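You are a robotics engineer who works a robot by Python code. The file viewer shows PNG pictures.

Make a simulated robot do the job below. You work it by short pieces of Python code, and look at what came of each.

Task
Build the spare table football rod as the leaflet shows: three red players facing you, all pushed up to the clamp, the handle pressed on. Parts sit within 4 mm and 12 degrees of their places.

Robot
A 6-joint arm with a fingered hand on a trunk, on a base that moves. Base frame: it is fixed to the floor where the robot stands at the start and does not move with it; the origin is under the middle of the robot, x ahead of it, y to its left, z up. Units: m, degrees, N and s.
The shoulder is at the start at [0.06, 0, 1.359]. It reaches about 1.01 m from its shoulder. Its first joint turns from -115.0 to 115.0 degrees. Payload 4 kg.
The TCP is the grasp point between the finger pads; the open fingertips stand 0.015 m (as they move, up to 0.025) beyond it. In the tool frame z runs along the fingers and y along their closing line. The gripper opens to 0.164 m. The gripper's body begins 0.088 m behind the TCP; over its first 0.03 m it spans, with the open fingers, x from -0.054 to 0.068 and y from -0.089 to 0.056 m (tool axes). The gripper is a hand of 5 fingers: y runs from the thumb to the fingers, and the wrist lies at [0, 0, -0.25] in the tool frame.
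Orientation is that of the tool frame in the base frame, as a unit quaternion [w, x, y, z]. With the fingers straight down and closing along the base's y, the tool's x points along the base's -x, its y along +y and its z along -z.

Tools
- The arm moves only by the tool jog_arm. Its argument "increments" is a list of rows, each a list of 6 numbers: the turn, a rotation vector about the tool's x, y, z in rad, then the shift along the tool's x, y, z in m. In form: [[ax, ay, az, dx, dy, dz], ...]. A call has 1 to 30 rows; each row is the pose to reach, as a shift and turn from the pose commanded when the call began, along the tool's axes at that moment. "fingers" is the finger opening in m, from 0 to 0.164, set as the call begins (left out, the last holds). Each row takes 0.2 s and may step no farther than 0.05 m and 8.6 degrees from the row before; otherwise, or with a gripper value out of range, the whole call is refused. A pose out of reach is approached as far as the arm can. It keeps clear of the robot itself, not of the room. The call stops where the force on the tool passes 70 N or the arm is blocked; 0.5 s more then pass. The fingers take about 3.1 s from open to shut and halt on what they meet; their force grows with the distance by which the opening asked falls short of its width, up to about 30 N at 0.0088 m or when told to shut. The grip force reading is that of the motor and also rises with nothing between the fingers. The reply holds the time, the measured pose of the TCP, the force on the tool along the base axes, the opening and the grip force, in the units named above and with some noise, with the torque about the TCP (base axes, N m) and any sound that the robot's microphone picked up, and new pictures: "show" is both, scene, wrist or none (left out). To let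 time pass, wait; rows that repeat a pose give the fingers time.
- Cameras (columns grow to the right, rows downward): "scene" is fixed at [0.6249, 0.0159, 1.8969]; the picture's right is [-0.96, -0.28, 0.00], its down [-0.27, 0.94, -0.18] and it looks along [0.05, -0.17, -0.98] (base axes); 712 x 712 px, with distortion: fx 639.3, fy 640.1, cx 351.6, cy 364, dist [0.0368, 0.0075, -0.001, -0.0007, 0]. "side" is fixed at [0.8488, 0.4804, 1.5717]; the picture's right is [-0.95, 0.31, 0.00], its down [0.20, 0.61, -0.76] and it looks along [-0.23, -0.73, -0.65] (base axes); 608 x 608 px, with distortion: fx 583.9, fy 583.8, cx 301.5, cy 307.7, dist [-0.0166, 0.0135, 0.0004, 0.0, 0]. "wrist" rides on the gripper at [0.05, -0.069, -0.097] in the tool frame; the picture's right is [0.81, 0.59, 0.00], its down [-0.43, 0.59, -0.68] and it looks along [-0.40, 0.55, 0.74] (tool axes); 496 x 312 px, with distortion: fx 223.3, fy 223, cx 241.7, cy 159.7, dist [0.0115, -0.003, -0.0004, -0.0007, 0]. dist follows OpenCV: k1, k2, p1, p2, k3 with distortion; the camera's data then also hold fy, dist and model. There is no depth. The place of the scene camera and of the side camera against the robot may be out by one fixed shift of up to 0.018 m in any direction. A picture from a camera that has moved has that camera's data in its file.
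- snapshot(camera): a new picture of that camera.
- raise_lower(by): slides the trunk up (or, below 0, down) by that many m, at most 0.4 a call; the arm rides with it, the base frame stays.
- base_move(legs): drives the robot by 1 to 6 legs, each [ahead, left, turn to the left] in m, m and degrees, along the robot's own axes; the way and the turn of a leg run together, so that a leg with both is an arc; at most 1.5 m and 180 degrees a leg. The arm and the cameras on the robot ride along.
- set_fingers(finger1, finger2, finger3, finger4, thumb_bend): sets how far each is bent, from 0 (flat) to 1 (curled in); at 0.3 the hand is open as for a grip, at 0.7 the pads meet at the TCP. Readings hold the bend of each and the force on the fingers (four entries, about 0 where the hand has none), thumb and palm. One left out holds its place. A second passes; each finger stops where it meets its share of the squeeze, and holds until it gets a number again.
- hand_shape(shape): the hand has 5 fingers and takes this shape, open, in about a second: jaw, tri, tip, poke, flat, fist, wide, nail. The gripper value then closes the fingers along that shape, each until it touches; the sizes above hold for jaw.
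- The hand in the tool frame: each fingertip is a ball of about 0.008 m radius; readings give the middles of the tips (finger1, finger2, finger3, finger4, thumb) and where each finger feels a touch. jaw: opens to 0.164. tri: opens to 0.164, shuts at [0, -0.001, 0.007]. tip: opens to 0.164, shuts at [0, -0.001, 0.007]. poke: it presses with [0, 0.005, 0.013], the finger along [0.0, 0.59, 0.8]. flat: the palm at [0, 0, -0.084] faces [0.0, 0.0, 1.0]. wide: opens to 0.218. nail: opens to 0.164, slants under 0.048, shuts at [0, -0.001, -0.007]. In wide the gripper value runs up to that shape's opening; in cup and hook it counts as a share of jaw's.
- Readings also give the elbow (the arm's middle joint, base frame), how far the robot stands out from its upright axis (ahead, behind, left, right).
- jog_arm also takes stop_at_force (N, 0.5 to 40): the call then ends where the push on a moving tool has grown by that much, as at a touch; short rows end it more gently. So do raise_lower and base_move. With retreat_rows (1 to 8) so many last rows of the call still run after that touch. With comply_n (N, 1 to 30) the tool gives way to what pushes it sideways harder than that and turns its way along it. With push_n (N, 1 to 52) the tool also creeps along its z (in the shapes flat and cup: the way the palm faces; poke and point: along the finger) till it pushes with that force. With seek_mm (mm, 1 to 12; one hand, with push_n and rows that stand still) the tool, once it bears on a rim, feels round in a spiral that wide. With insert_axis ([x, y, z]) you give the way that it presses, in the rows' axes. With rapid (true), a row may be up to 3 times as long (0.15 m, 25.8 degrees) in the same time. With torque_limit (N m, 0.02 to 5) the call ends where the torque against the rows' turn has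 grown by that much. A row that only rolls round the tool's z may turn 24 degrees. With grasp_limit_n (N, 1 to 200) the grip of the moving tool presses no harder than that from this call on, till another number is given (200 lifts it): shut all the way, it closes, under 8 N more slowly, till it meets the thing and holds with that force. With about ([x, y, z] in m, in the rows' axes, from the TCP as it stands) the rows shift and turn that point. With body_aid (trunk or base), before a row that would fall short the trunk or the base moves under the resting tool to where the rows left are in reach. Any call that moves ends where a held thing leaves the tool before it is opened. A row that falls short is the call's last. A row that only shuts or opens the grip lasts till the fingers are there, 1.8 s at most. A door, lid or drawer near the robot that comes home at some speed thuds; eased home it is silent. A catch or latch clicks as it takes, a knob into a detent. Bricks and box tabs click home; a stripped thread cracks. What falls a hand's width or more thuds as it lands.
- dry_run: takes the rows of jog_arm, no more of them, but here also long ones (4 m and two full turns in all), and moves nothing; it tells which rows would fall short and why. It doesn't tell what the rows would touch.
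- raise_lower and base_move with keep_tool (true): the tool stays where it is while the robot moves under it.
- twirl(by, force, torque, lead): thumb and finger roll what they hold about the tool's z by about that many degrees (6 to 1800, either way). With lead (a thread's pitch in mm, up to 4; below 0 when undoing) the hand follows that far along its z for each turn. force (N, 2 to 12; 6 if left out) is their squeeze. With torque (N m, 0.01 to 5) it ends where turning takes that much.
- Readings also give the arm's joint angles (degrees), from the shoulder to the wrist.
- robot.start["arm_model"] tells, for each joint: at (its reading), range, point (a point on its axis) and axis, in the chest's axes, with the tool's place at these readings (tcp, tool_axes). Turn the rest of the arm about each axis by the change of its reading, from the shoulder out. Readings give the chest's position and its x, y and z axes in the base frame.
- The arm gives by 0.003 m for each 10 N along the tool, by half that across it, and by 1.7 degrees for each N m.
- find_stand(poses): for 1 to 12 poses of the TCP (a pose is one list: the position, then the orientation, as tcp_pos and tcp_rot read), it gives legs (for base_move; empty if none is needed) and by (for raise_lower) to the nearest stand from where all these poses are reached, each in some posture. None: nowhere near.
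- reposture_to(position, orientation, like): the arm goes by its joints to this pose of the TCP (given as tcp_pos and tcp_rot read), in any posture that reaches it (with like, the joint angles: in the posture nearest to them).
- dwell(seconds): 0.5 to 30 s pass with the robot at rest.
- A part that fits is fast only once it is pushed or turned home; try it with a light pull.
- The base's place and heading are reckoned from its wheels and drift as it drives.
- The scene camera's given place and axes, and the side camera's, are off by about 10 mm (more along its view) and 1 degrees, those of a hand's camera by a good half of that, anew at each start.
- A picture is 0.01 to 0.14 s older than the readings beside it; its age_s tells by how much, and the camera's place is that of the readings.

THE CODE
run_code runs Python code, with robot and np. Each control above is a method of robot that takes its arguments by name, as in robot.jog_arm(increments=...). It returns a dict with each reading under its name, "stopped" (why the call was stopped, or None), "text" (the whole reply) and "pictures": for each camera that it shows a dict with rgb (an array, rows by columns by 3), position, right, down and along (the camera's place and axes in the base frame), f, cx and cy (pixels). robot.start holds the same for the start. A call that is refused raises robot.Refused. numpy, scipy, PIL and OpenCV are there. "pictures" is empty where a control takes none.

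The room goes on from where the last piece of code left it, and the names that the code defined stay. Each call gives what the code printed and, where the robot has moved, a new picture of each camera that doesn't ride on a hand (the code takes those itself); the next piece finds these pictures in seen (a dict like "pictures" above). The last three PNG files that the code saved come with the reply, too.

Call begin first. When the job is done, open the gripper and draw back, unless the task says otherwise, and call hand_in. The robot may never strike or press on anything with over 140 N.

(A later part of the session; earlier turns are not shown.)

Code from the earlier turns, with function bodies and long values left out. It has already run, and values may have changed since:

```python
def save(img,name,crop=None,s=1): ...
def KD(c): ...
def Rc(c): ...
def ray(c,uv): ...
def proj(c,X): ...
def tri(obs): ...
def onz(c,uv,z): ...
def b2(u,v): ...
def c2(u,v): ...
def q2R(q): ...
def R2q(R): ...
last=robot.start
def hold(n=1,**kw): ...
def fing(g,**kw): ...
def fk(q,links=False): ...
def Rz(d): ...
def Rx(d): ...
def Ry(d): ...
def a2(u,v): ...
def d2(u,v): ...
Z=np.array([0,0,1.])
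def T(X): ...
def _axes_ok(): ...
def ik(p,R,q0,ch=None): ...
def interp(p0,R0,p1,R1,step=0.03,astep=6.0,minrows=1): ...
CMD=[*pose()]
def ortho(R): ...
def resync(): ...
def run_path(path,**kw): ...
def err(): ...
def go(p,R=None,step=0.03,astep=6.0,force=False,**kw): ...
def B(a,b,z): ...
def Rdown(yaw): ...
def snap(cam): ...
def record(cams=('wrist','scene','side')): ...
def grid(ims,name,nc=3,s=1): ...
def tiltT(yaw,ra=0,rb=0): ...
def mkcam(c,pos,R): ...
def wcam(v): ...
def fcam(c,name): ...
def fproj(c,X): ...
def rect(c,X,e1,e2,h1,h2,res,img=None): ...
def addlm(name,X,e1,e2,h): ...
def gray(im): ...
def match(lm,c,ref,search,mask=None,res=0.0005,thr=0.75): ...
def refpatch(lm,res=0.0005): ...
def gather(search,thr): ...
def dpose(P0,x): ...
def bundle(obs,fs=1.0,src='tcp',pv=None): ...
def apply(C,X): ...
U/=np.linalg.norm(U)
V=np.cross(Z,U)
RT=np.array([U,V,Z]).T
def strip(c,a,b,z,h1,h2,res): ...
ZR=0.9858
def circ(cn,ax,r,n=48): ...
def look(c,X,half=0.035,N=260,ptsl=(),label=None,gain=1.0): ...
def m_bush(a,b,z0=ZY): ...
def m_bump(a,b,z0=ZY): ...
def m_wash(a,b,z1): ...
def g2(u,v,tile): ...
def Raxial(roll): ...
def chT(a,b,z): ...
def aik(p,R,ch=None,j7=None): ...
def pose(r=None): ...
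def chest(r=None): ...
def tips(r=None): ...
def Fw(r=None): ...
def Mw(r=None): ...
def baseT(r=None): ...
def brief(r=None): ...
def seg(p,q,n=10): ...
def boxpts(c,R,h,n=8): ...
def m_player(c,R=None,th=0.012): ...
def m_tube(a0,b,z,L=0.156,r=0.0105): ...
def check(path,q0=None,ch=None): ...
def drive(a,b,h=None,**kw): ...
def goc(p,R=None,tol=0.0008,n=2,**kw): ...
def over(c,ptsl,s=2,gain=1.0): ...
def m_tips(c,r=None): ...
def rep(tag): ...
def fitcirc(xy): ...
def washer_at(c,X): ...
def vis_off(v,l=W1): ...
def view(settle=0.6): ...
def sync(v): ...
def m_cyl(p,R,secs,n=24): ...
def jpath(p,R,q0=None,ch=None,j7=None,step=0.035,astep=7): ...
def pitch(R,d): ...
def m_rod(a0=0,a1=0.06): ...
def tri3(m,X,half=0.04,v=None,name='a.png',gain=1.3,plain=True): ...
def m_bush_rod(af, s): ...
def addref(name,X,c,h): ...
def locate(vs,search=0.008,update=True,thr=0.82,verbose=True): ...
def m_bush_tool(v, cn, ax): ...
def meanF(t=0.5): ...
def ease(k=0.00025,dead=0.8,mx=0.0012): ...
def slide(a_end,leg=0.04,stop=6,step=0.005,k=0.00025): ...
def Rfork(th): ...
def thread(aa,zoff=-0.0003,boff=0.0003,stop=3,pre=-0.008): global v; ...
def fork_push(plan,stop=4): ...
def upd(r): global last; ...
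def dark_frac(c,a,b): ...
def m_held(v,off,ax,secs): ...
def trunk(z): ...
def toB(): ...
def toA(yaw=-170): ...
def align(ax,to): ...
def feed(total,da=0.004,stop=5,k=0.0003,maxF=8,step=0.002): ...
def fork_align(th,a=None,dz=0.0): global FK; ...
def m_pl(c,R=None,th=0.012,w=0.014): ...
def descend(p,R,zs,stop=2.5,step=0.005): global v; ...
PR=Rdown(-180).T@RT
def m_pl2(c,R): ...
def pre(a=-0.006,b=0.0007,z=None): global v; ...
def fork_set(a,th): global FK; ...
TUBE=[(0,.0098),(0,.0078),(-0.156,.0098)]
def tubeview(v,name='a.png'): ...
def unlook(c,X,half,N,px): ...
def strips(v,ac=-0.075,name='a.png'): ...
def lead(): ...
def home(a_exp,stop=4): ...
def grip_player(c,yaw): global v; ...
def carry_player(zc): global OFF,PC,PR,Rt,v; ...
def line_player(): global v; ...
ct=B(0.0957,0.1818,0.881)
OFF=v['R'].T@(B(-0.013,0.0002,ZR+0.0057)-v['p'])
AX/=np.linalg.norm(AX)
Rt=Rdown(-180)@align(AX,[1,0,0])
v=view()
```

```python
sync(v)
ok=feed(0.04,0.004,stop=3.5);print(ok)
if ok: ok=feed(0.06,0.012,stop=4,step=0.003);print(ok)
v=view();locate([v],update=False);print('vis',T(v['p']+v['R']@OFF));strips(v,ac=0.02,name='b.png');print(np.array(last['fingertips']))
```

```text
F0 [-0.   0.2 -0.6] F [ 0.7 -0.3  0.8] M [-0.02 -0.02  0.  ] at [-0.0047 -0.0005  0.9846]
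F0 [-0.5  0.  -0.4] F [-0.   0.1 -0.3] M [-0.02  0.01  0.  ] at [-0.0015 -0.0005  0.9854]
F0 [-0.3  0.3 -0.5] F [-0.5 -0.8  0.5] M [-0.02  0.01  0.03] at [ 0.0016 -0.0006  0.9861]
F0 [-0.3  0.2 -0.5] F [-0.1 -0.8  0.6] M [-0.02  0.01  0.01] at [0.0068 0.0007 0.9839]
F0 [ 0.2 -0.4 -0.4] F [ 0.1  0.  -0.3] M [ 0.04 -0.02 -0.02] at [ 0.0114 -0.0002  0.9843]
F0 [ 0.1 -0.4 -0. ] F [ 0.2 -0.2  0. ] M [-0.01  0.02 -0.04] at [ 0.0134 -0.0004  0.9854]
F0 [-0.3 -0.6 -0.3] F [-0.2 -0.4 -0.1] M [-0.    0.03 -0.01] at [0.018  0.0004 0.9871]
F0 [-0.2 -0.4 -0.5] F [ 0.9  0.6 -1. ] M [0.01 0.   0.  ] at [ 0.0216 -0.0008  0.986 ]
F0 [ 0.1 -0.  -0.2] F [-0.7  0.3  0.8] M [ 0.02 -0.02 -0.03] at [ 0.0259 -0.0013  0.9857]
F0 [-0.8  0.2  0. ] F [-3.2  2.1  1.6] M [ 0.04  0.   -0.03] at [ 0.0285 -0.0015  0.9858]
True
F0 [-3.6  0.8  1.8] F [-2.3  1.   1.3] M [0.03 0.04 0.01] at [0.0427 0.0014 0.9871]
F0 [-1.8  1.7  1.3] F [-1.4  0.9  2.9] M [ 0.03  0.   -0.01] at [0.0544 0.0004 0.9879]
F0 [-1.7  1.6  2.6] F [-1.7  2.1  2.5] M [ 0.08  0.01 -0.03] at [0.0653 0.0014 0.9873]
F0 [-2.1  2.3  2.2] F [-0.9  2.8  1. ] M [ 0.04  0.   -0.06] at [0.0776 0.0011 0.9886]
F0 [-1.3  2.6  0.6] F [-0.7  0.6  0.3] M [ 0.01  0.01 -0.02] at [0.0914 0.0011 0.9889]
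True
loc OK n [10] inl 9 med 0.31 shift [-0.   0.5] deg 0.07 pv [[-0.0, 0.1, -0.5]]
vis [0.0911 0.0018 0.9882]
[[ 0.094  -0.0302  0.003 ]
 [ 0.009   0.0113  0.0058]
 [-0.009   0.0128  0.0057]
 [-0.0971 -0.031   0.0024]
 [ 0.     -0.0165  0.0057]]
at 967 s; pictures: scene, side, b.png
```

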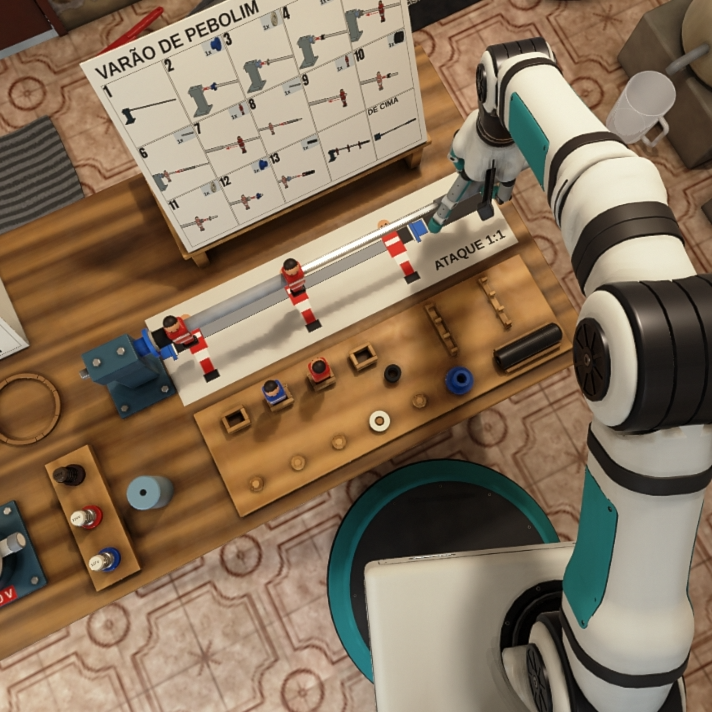

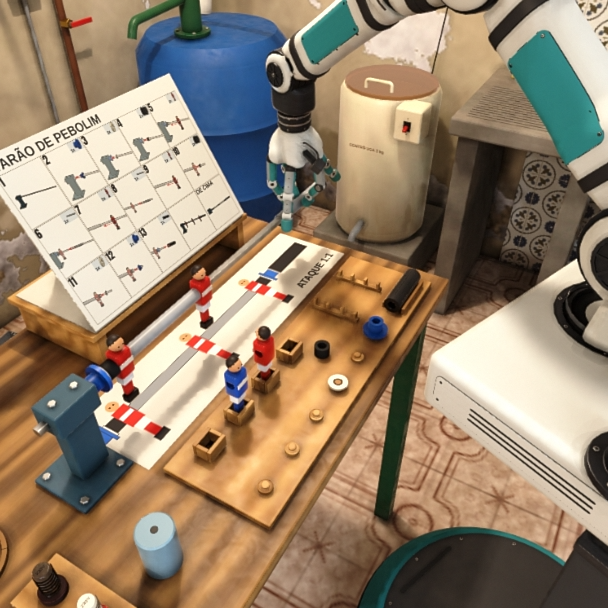

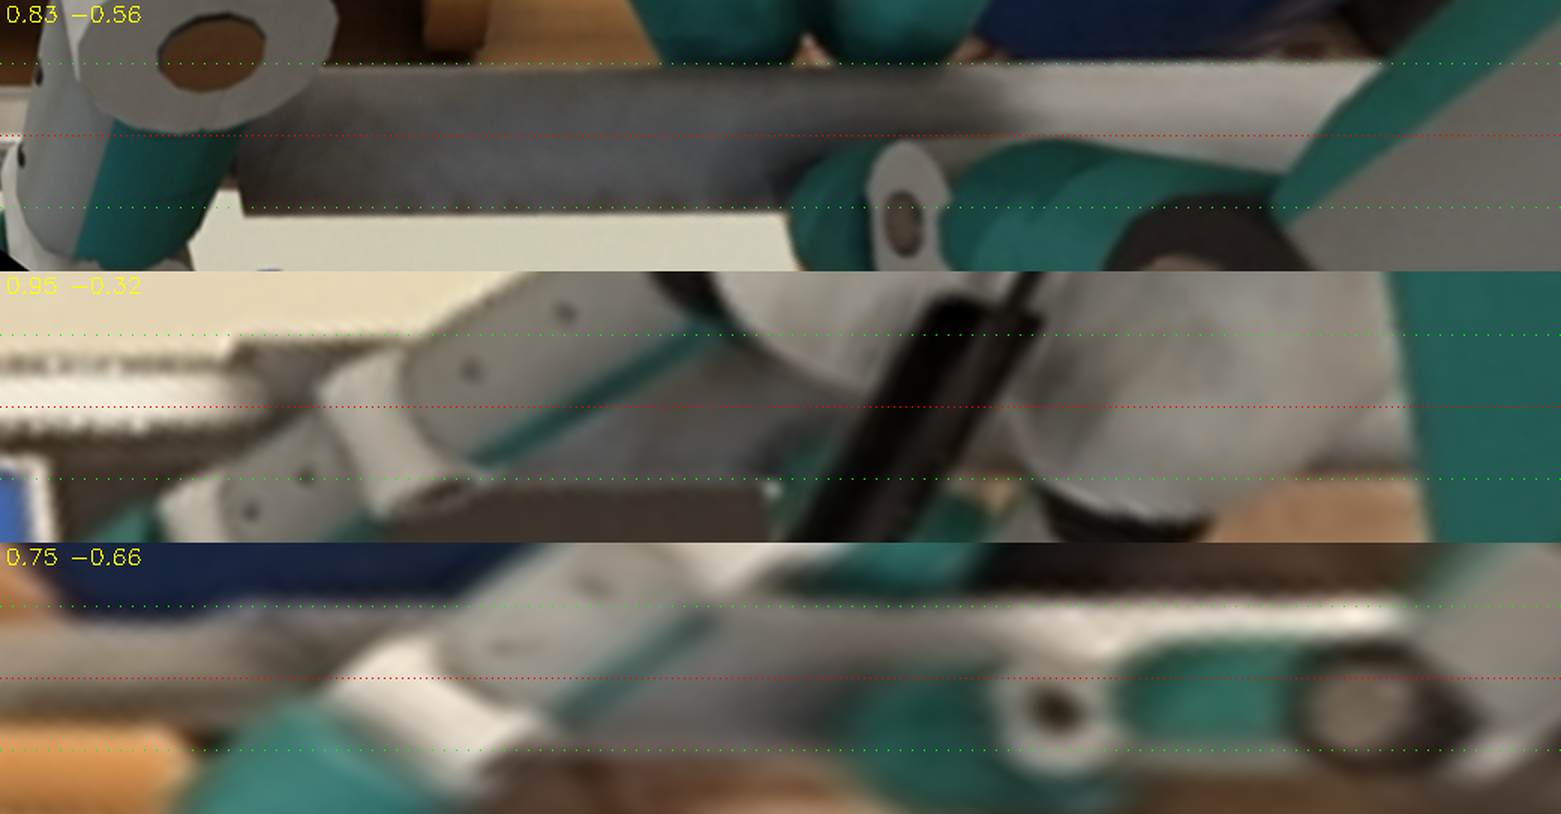

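```python
def slide2(l_end,leg=0.04,stop=6,step=0.005,k=0.00025):
    while lead()<l_end-0.002:
        d,f=ease(k);d[2]=min(d[2],0);da=min(leg,l_end-lead())
        r=go(CMD[0]+d+da*U,step=step,stop_at_force=stop)
        print('lead',round(lead(),4),'read',T(pose()[0]),'F0',f.round(1),'F',Fw().round(1),r['finger forces'],r['finger_gap'])
        if r['stopped']: return False
    return True
CMD0=T(CMD[0]);print(CMD0)
ok=slide2(0.285);print(ok,np.array(last['fingertips']))
v=view();locate([v],update=False);print('vis',T(v['p']+v['R']@OFF))
cs=tri3(m_held(v,OFF,AX,TUBE),v['p']+v['R']@OFF,half=0.075,v=v)
```

```text
[0.0132 0.0004 0.996 ]
lead 0.1303 read [ 0.0532 -0.0005  0.9959] F0 [-0.5  1.   0.4] F [-0.4  3.9  2.3] [0.0, 4.1, 1.7, 0.0, 8.8, 0.0] 0.0179
lead 0.1701 read [ 0.093  -0.0011  0.9963] F0 [-1.1  2.8  3. ] F [-0.3 -1.2  2.4] [0.0, 5.8, 2.4, 0.0, 6.6, 0.0] 0.0166
lead 0.2102 read [ 0.1331 -0.0014  0.9966] F0 [-0.8 -1.7  3.3] F [-0.4 -0.3  1.5] [0.0, 5.1, 2.1, 0.0, 7.1, 0.0] 0.0161
lead 0.2513 read [ 0.1742 -0.0019  0.9976] F0 [-0.5 -0.   1.6] F [-1.1  2.6  4. ] [0.0, 4.8, 1.9, 0.0, 9.2, 0.1] 0.0165
lead 0.2835 read [ 0.2064 -0.0005  0.9972] F0 [-0.9  2.2  3.1] F [-0.8 -0.2  3.1] [0.2, 5.0, 2.5, 0.1, 7.5, 0.1] 0.0181
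True [[ 0.094  -0.0302  0.003 ]
 [ 0.0088  0.0123  0.0059]
 [-0.0094  0.0133  0.0066]
 [-0.0978 -0.0304  0.0027]
 [ 0.0007 -0.0151  0.0055]]
loc OK n [29] inl 29 med 0.15 shift [-0.1 -0. ] deg 0.0 pv [[-0.0, -0.0, 0.2]]
vis [0.2835 0.0024 0.9893]
at 981 s; pictures: scene, side, a.png
```

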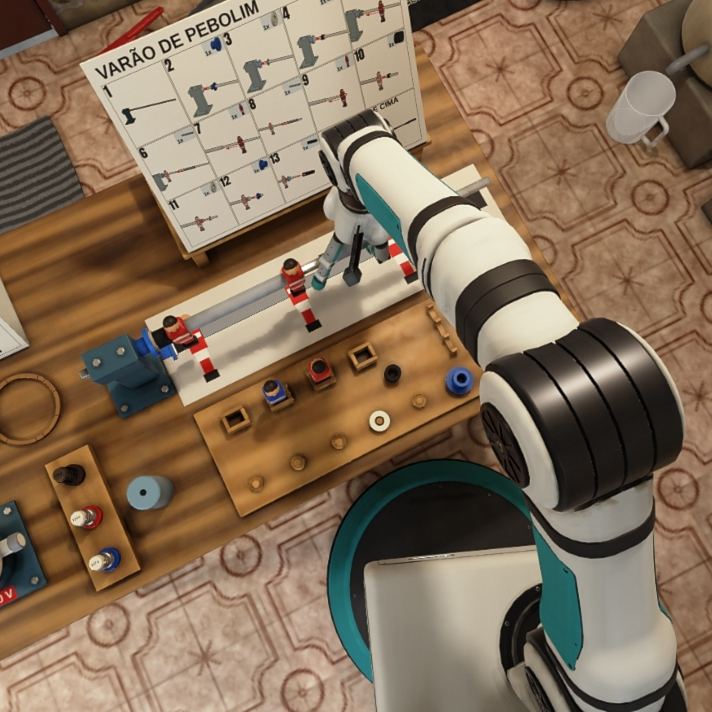

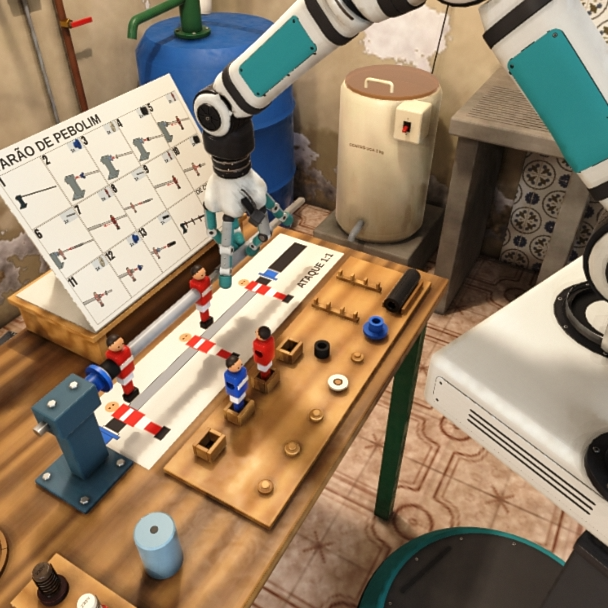

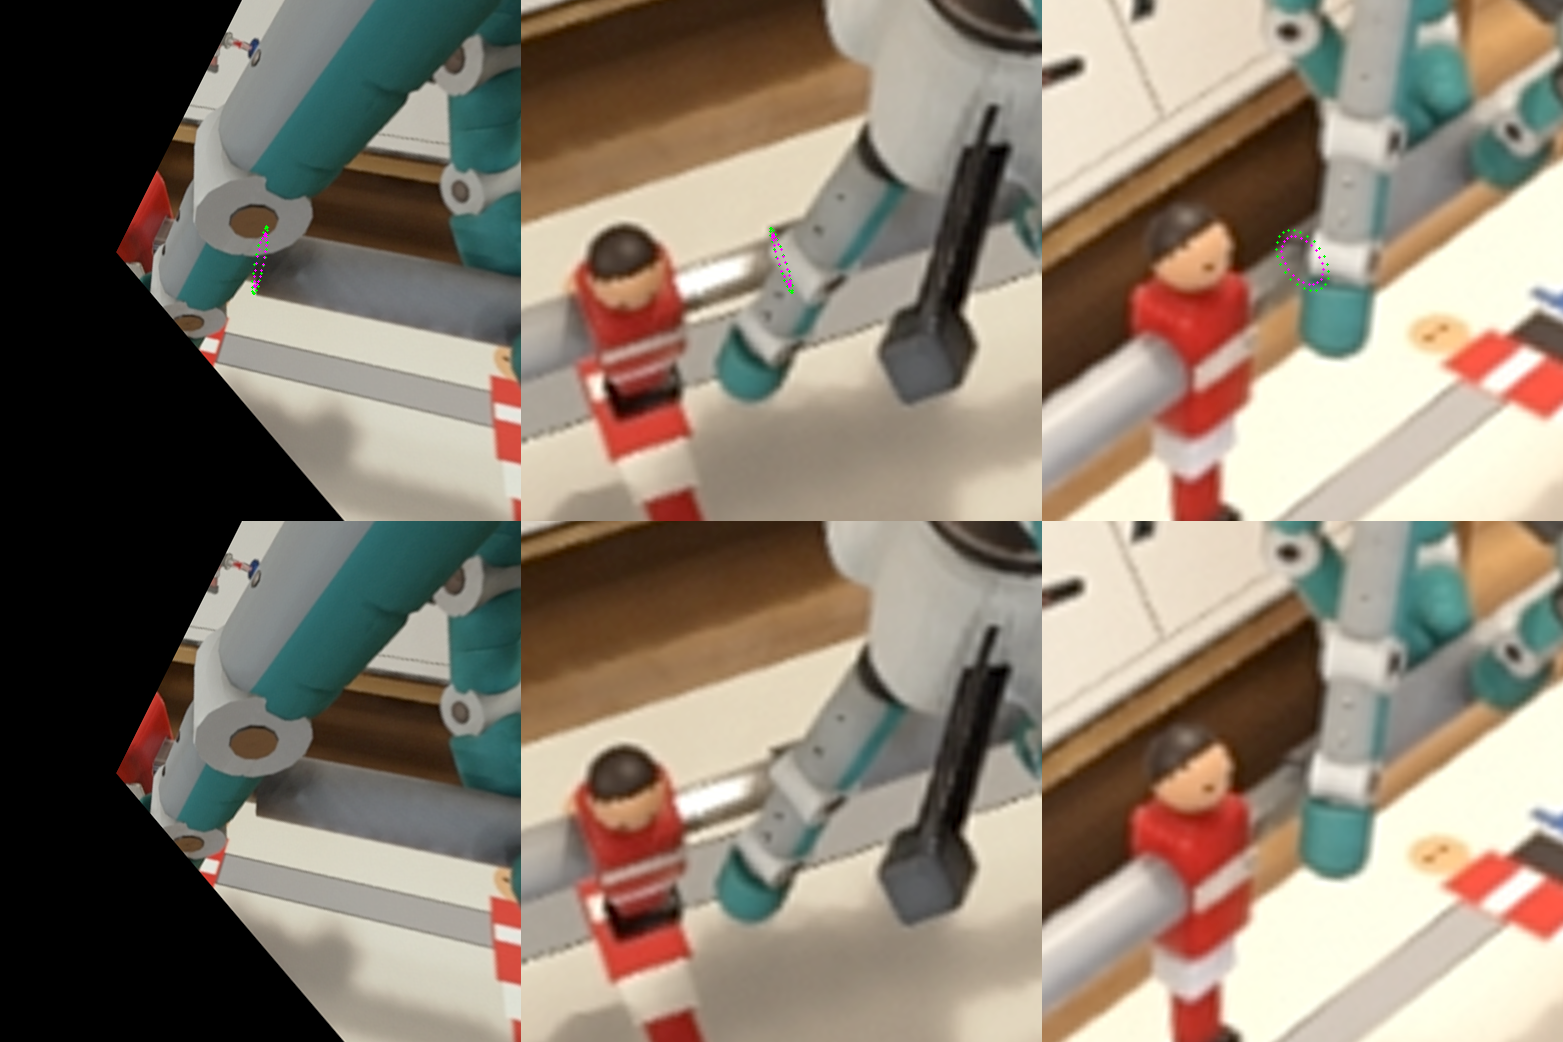

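```python
r=go(CMD[0]+(0.315+0.006-lead())*U,step=0.0015,stop_at_force=4);print(lead(),meanF(),r['finger forces'])
v=view();locate([v],update=False);print('vis',T(v['p']+v['R']@OFF))
cs=tri3(m_held(v,OFF,AX,TUBE),v['p']+v['R']@OFF,half=0.075,v=v)
```

```text
STOPPED stopped in row 25: the force on the tool changed by as much as was asked; the commanded pose now lies on the row's line, as far along as the tool got
0.3167384308566378 [-2.7641  0.4824  1.82  ] [0.0, 3.7, 2.2, 0.0, 6.7, 0.1]
loc OK n [24] inl 24 med 0.11 shift [-0.3 -0.2] deg 0.04 pv [[-0.0, -0.0, 0.0]]
vis [0.316  0.0017 0.9893]
at 987 s; pictures: scene, side, a.png
```

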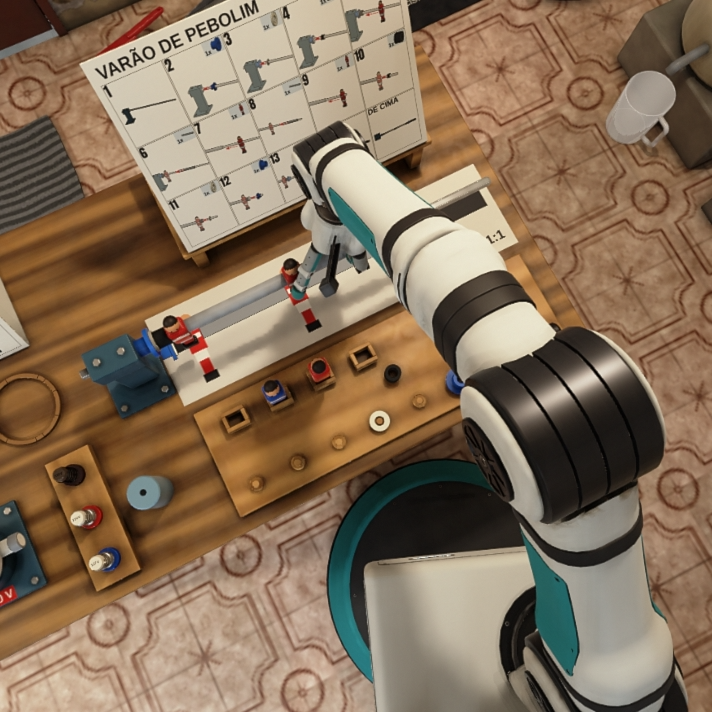

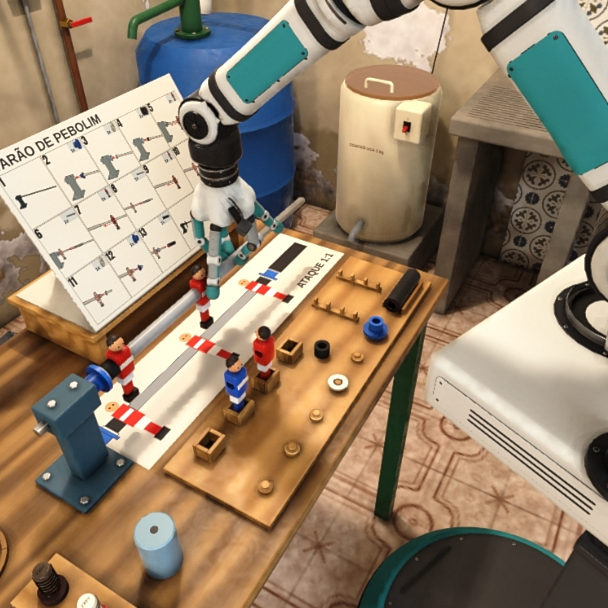

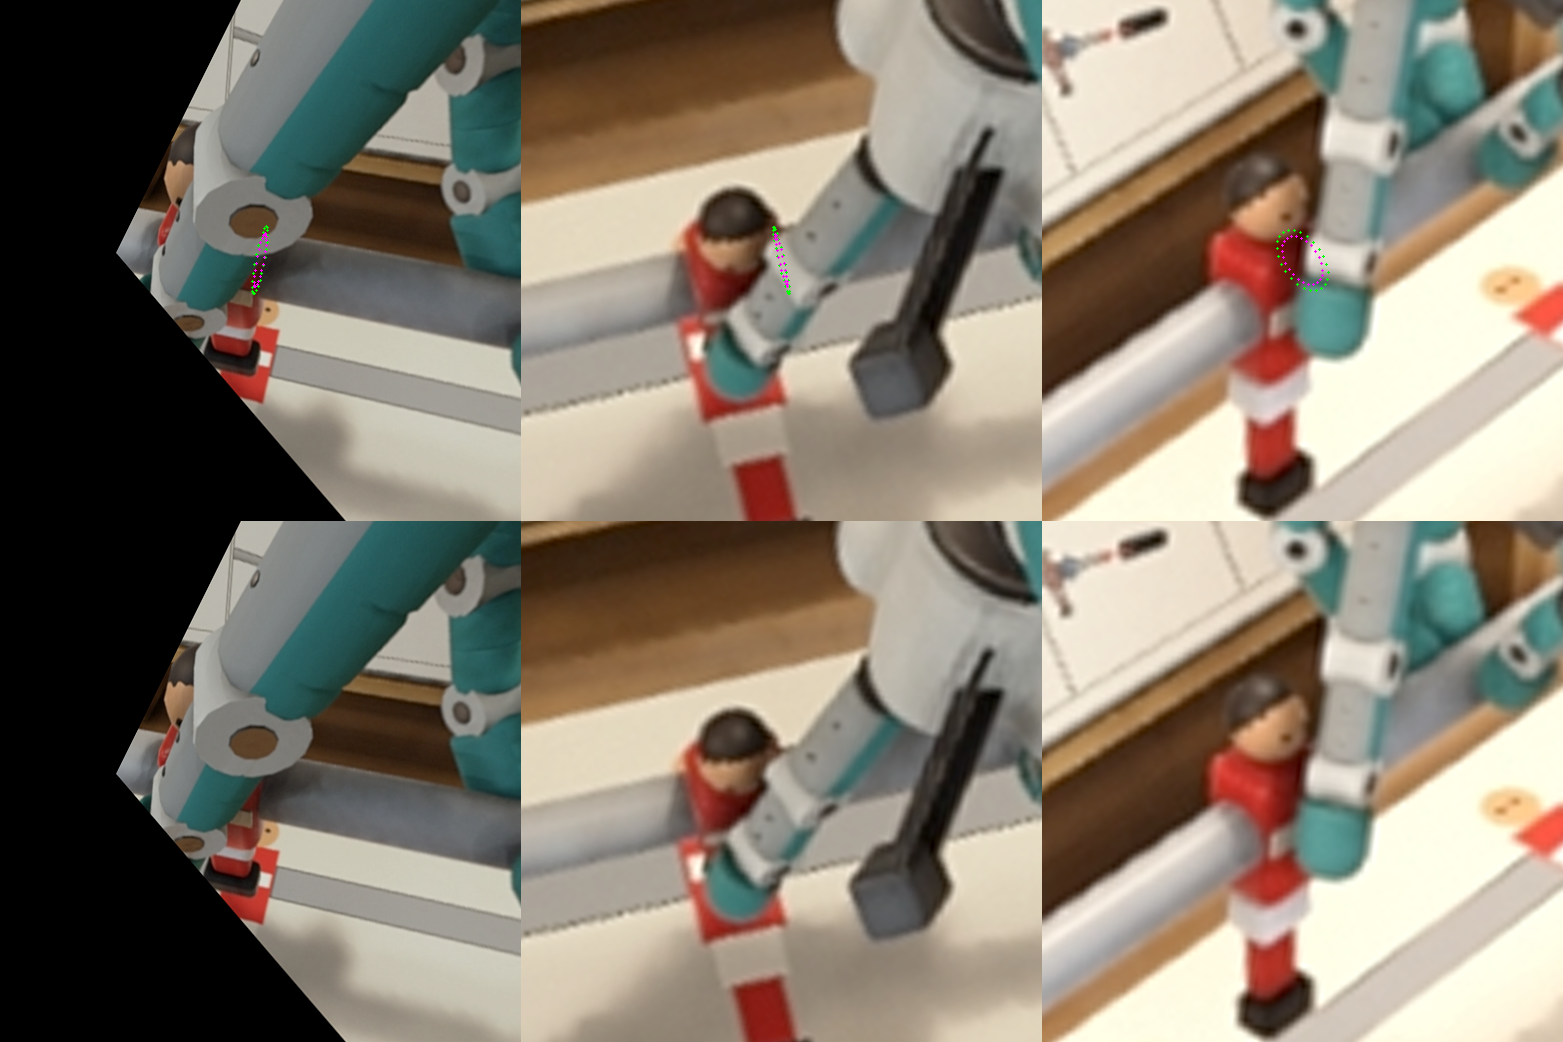

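```python
sync(v);fing(0.045);brief()
r=go(CMD[0]+0.10*Z,step=0.008,stop_at_force=3);brief();assert not r['stopped']
go(B(0.25,0.1,1.11),Rdown(-180));v=view();locate([v]);sync(v)
cs=[wcam(v),fcam(snap('scene'),'scene'),fcam(snap('side'),'side')]
drive(0.20,0.635,None)
v=view();x=locate([v],0.03);v=view(0);locate([v],0.006);sync(v);print(baseT())
fing(0.056)
go(B(0.32,0.14,1.10),Rdown(-90));go(B(0.3552,0.134,1.06),Rdown(0));print(last['joint angles'])
v=view();locate([v],update=False);sync(v)
c=B(0.3552,0.134,0.9395)
cs=tri3(m_pl(c),c,half=0.06,v=v)
```

```text
t 989.6 T [ 0.239  -0.0006  0.9963] F [-0.   0.1  0.1] M [0.01 0.02 0.01] gap 0.0454 grip 0.0 ff [0.0, 0.0, 0.0, 0.0, 0.0, 0.0] stop None
t 994.0 T [0.239  0.0013 1.0956] F [0.5 0.5 0.1] M [-0.01  0.01  0.  ] gap 0.0455 grip 0.1 ff [0.0, 0.0, 0.0, 0.0, 0.1, 0.0] stop None
loc OK n [31] inl 31 med 0.14 shift [-0.  -0.1] deg 0.06 pv [[-0.0, -0.0, 0.7]]
base [   0.203    0.637 -111.247] stopped None stands [0.577, 0.333, 0.308, 0.308]
loc OK n [11] inl 11 med 0.1 shift [-1.3  0.8] deg 0.09 pv [[-0.0, 0.0, 0.4]]
loc OK n [37] inl 37 med 0.12 shift [ 0.4 -0.2] deg -0.06 pv [[0.0, -0.0, 0.6]]
[   0.2019    0.6378 -111.2193]
[-42.3, 17.5, 0.0, 112.9, 0.2, 49.3, -159.3]
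loc OK n [9] inl 9 med 0.11 shift [-0.7 -1.4] deg 0.01 pv [[-0.1, -0.2, 2.7]]
at 1006 s; pictures: scene, side, a.png
```

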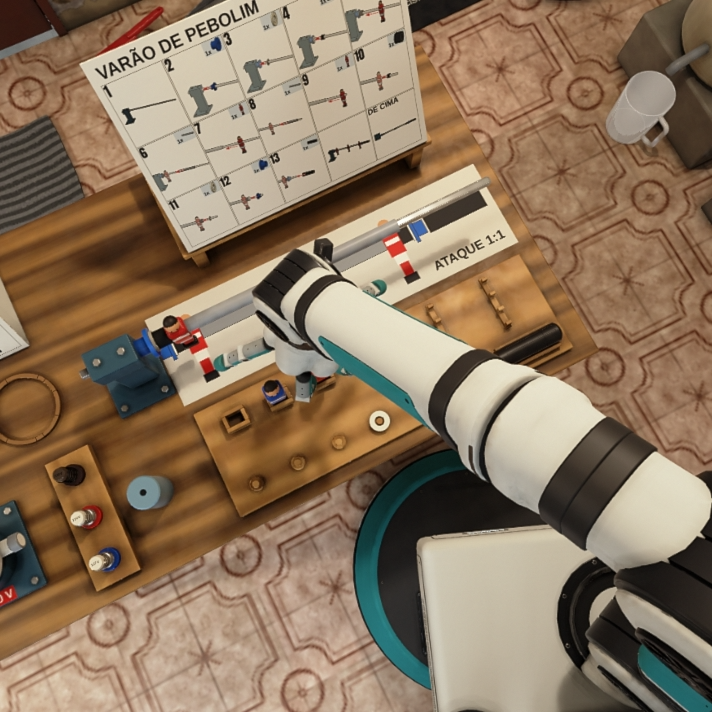

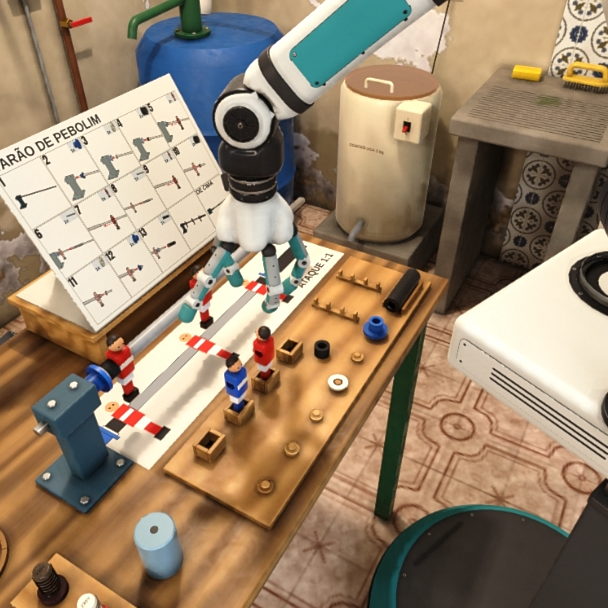

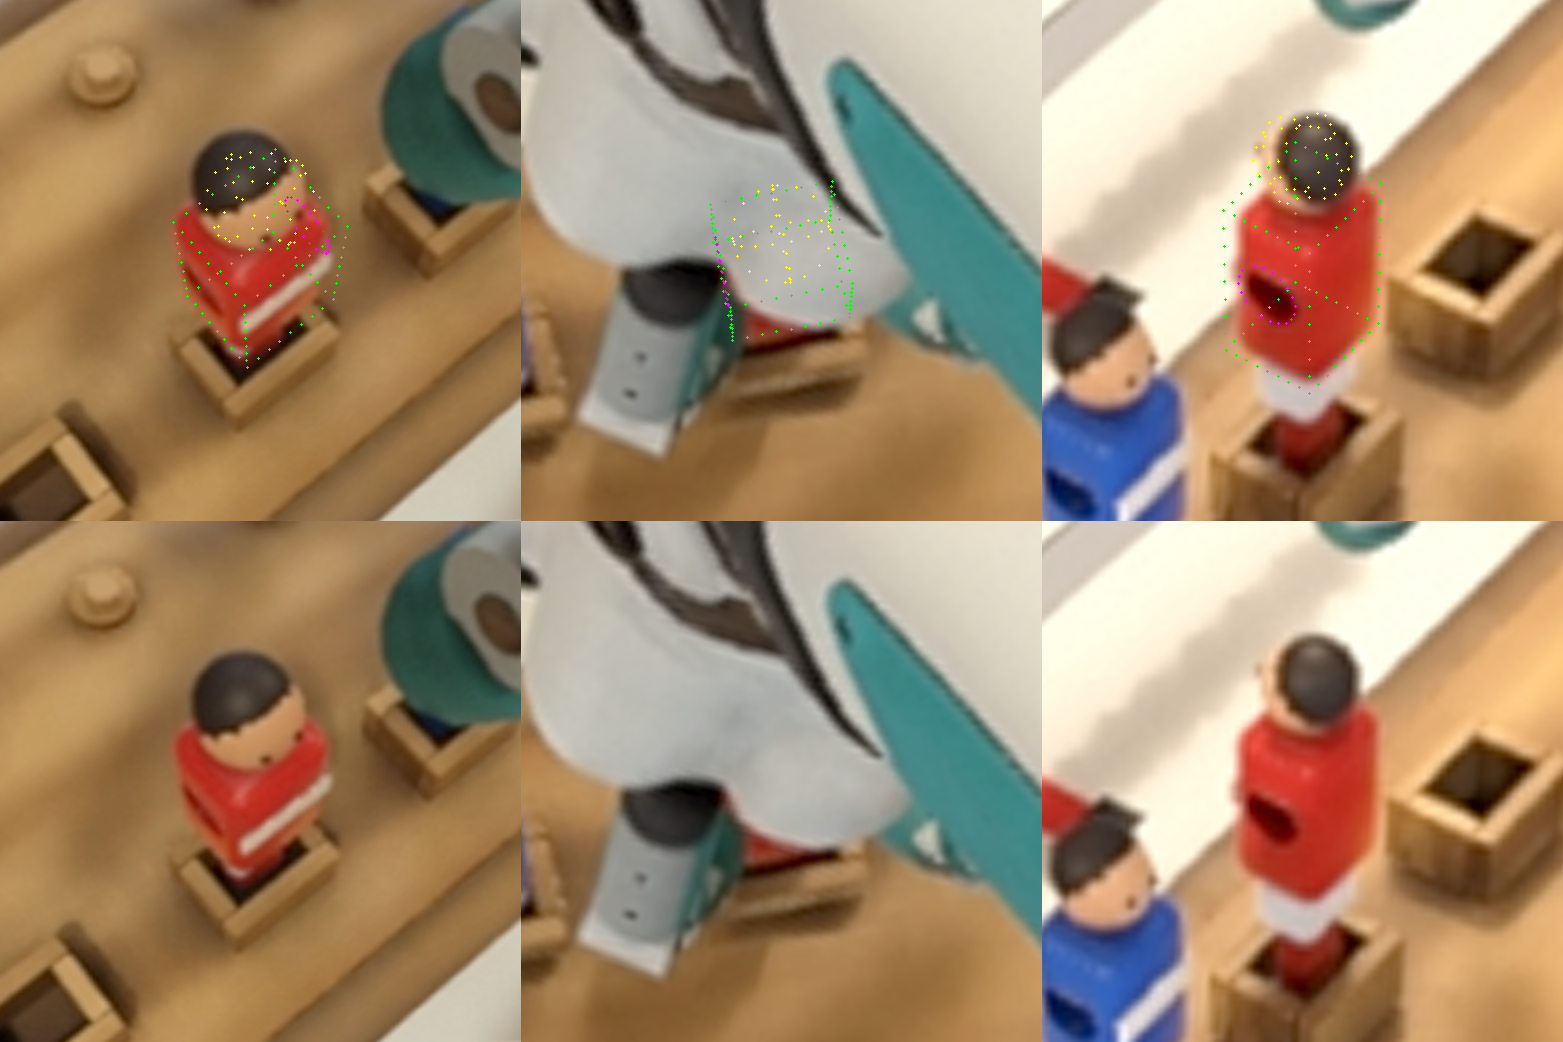

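```python
v=view();sync(v);print(T(v['p']))
c=B(0.355,0.1352,0.9395)
a1=look(wcam(v),c,0.06,520,m_pl(c),gain=1.3)
Rg=Rdown(0);pg=c+0.0155*Z+0.002*Rg[:,1]
r=go(pg+0.045*Z,Rg,step=0.006,stop_at_force=2.5);v=view();sync(v);print(T(v['p']),np.array(last['fingertips']))
a2=look(wcam(v),c,0.06,520,m_pl(c),gain=1.3)
a3=look(fcam(snap('side'),'side'),c,0.09,520,m_pl(c),gain=1.3)
grid([a1,a2,a3],'a.png',3)
```

```text
[0.3552 0.1351 1.0605]
[0.3546 0.1373 1.0007] [[ 0.1131 -0.0355 -0.011 ]
 [ 0.0207  0.0287  0.0059]
 [-0.021   0.0287  0.0064]
 [-0.1116 -0.0356 -0.011 ]
 [ 0.0002 -0.0361  0.0052]]
at 1010 s; pictures: scene, side, a.png
```

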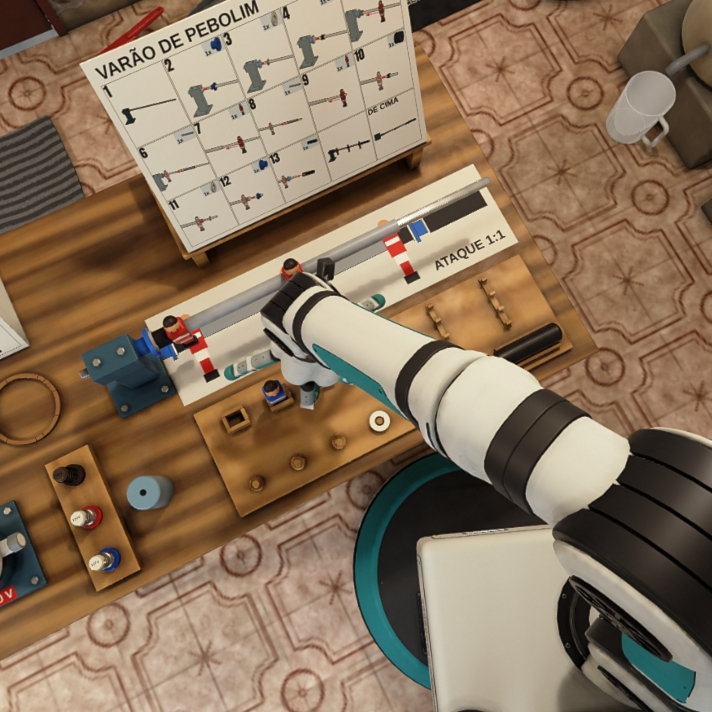

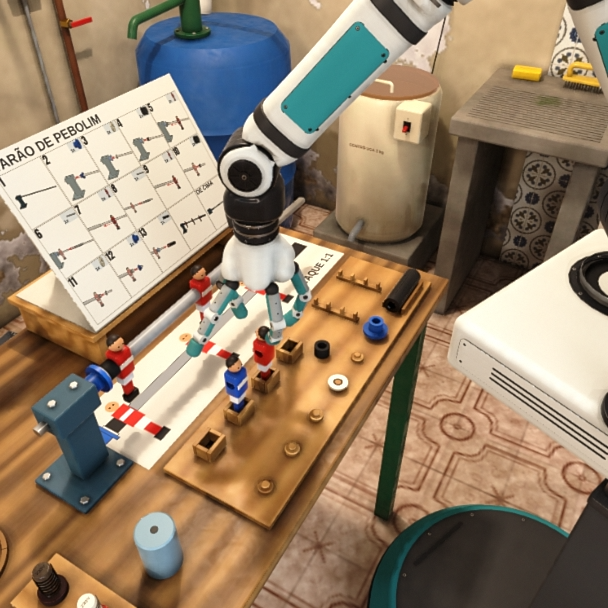

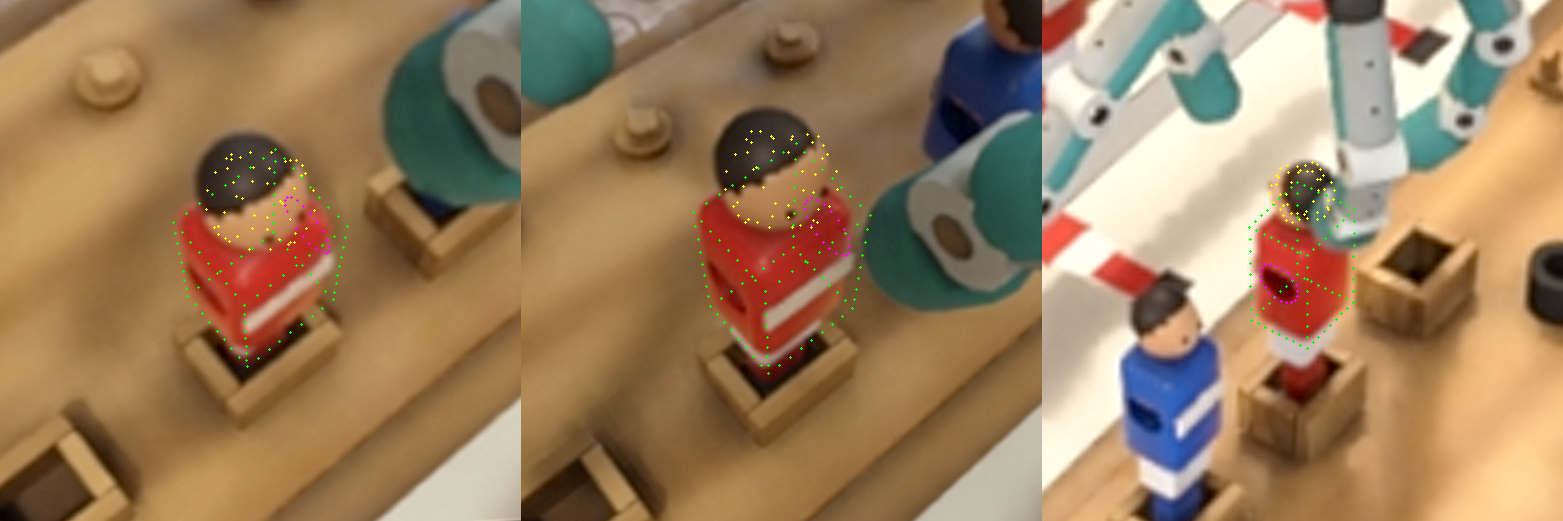

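```python
c=B(0.355,0.1356,0.9395);pg=c+0.0155*Z+0.002*Rg[:,1]
for dz in [0.02,0.0]:
    r=go(pg+dz*Z,Rg,step=0.005,stop_at_force=2.5);v=view();sync(v);print(T(v['p']),r['finger forces']);assert not r['stopped']
if np.linalg.norm(pg-v['p'])>0.001: go(pg,Rg)
a1=look(wcam(v),c,0.06,520,m_pl2(c,RT),gain=1.3)
fing(0.036);hold(3)
hold(8,fingers=0.0,grasp_limit_n=7.5);hold(4);brief();print(np.array(last['fingertips']),last.get('touch'))
v=view();sync(v);print(T(v['p']),v['R'].T@(c-v['p']))
a2=look(wcam(v),c,0.06,520,m_pl2(c,RT),gain=1.3)
a3=look(fcam(snap('side'),'side'),c,0.09,520,m_pl2(c,RT),gain=1.3)
grid([a1,a2,a3],'a.png',3)
```

```text
[0.3533 0.1383 0.9737] [0.0, 0.0, 0.1, 0.0, 0.0, 0.0]
[0.3564 0.1353 0.9555] [0.0, 0.0, 0.0, 0.1, 0.0, 0.0]
t 1020.6 T [0.3541 0.1393 0.9546] F [ 0.4 -0.5  0.4] M [-0.03 -0.02  0.05] gap 0.0244 grip 6.9 ff [0.1, 4.1, 3.7, 0.0, 7.8, 0.1] stop None
[[ 0.095  -0.0307  0.0029]
 [ 0.0119  0.016   0.007 ]
 [-0.0116  0.0172  0.0063]
 [-0.0899 -0.0303  0.0051]
 [ 0.0004 -0.0198  0.0069]] [None, [0.0121, 0.0105, 0.0077], [-0.0131, 0.0098, 0.0057], None, [-0.0001, -0.0156, 0.0067]]
[0.3547 0.1389 0.9546] [-0.0003 -0.0032  0.0151]
at 1021 s; pictures: scene, side, a.png
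```

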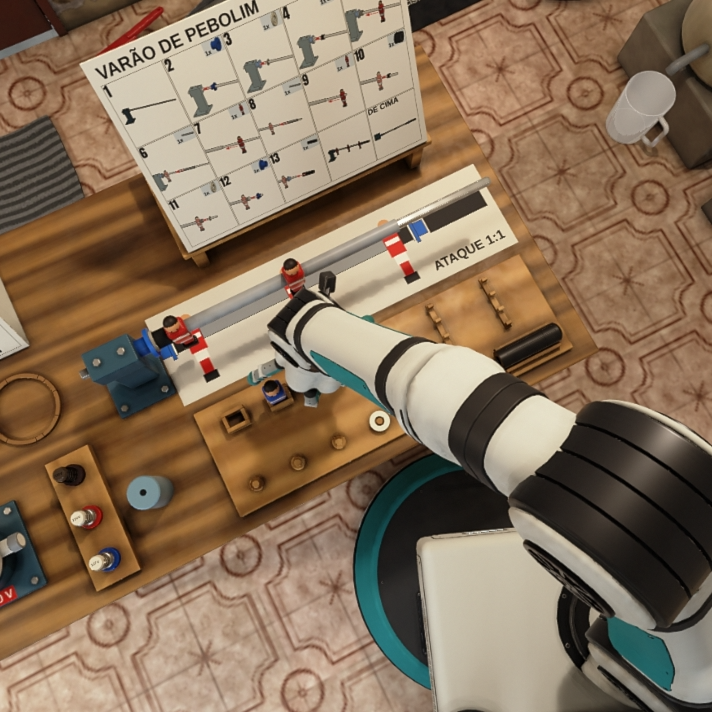

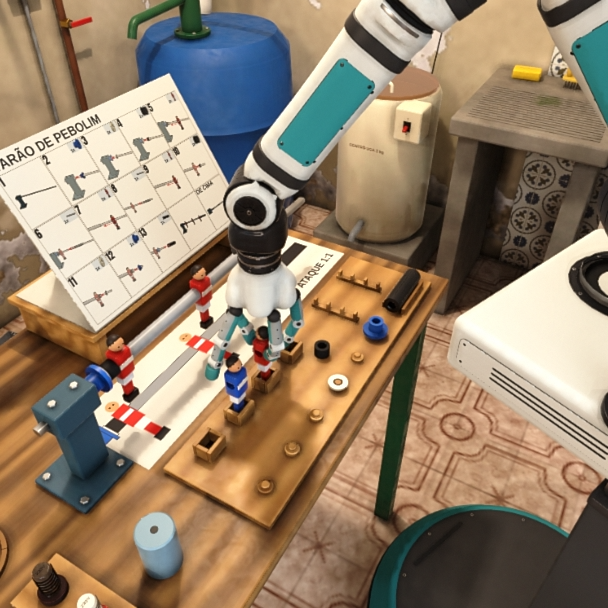

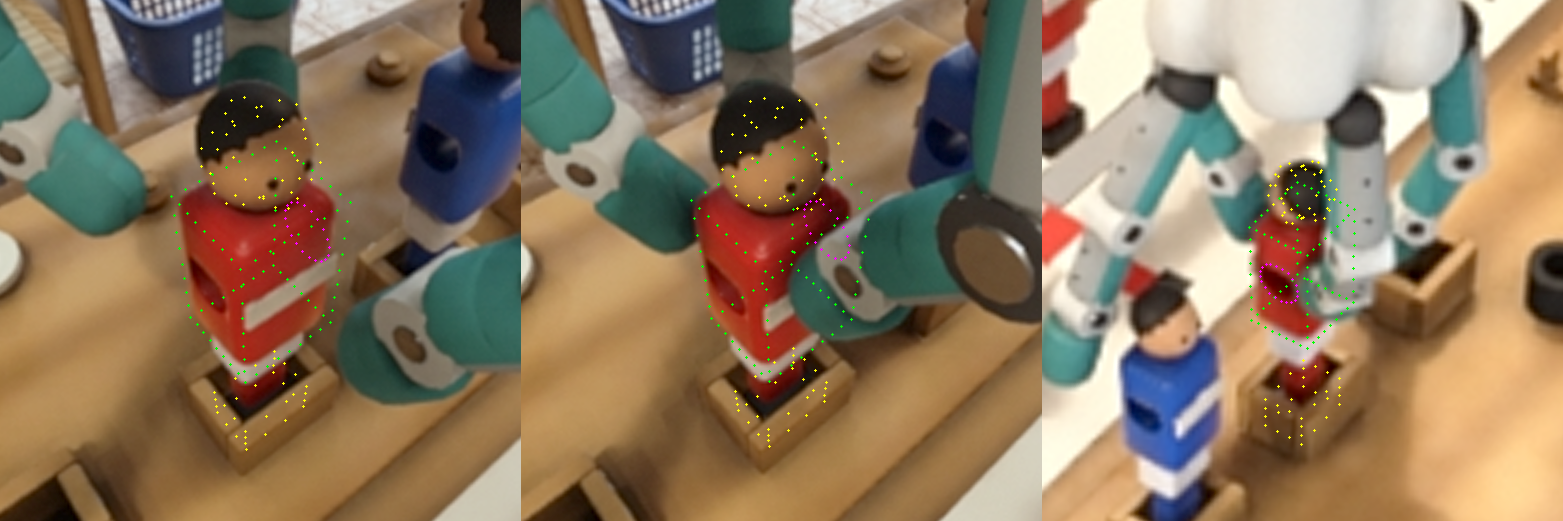

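```python
carry_player(0.0150);PC=np.array([0.0,-0.002,0.0150]);OFF=PC+PR@[0.014,0,0]
go(B(0.30,0.15,1.11),Rdown(-90));go(B(0.2,0.13,1.11),Rdown(-180))
line_player()
```

```text
t 1023.2 T [0.3538 0.1399 0.9897] F [-0.3 -0.4 -0.7] M [ 0.02 -0.01  0.02] gap 0.025 grip 7.2 ff [0.1, 4.5, 3.8, 0.0, 8.3, 0.0] stop None
loc OK n [33] inl 32 med 0.09 shift [ 0.6 -1. ] deg -0.05 pv [[0.0, -0.0, -0.9]]
t 1037.5 T [-0.033  -0.0056  0.9987] F [-0.   0.6 -1. ] M [-0.02  0.01 -0.01] gap 0.0248 grip 7.4 ff [0.0, 4.5, 3.5, 0.0, 7.9, 0.0] stop None
read [-0.019  -0.0036  0.9842]
too few landmarks [1]
vis [-0.019  -0.0036  0.9842]
at 1038 s; pictures: scene, side, a.png
```

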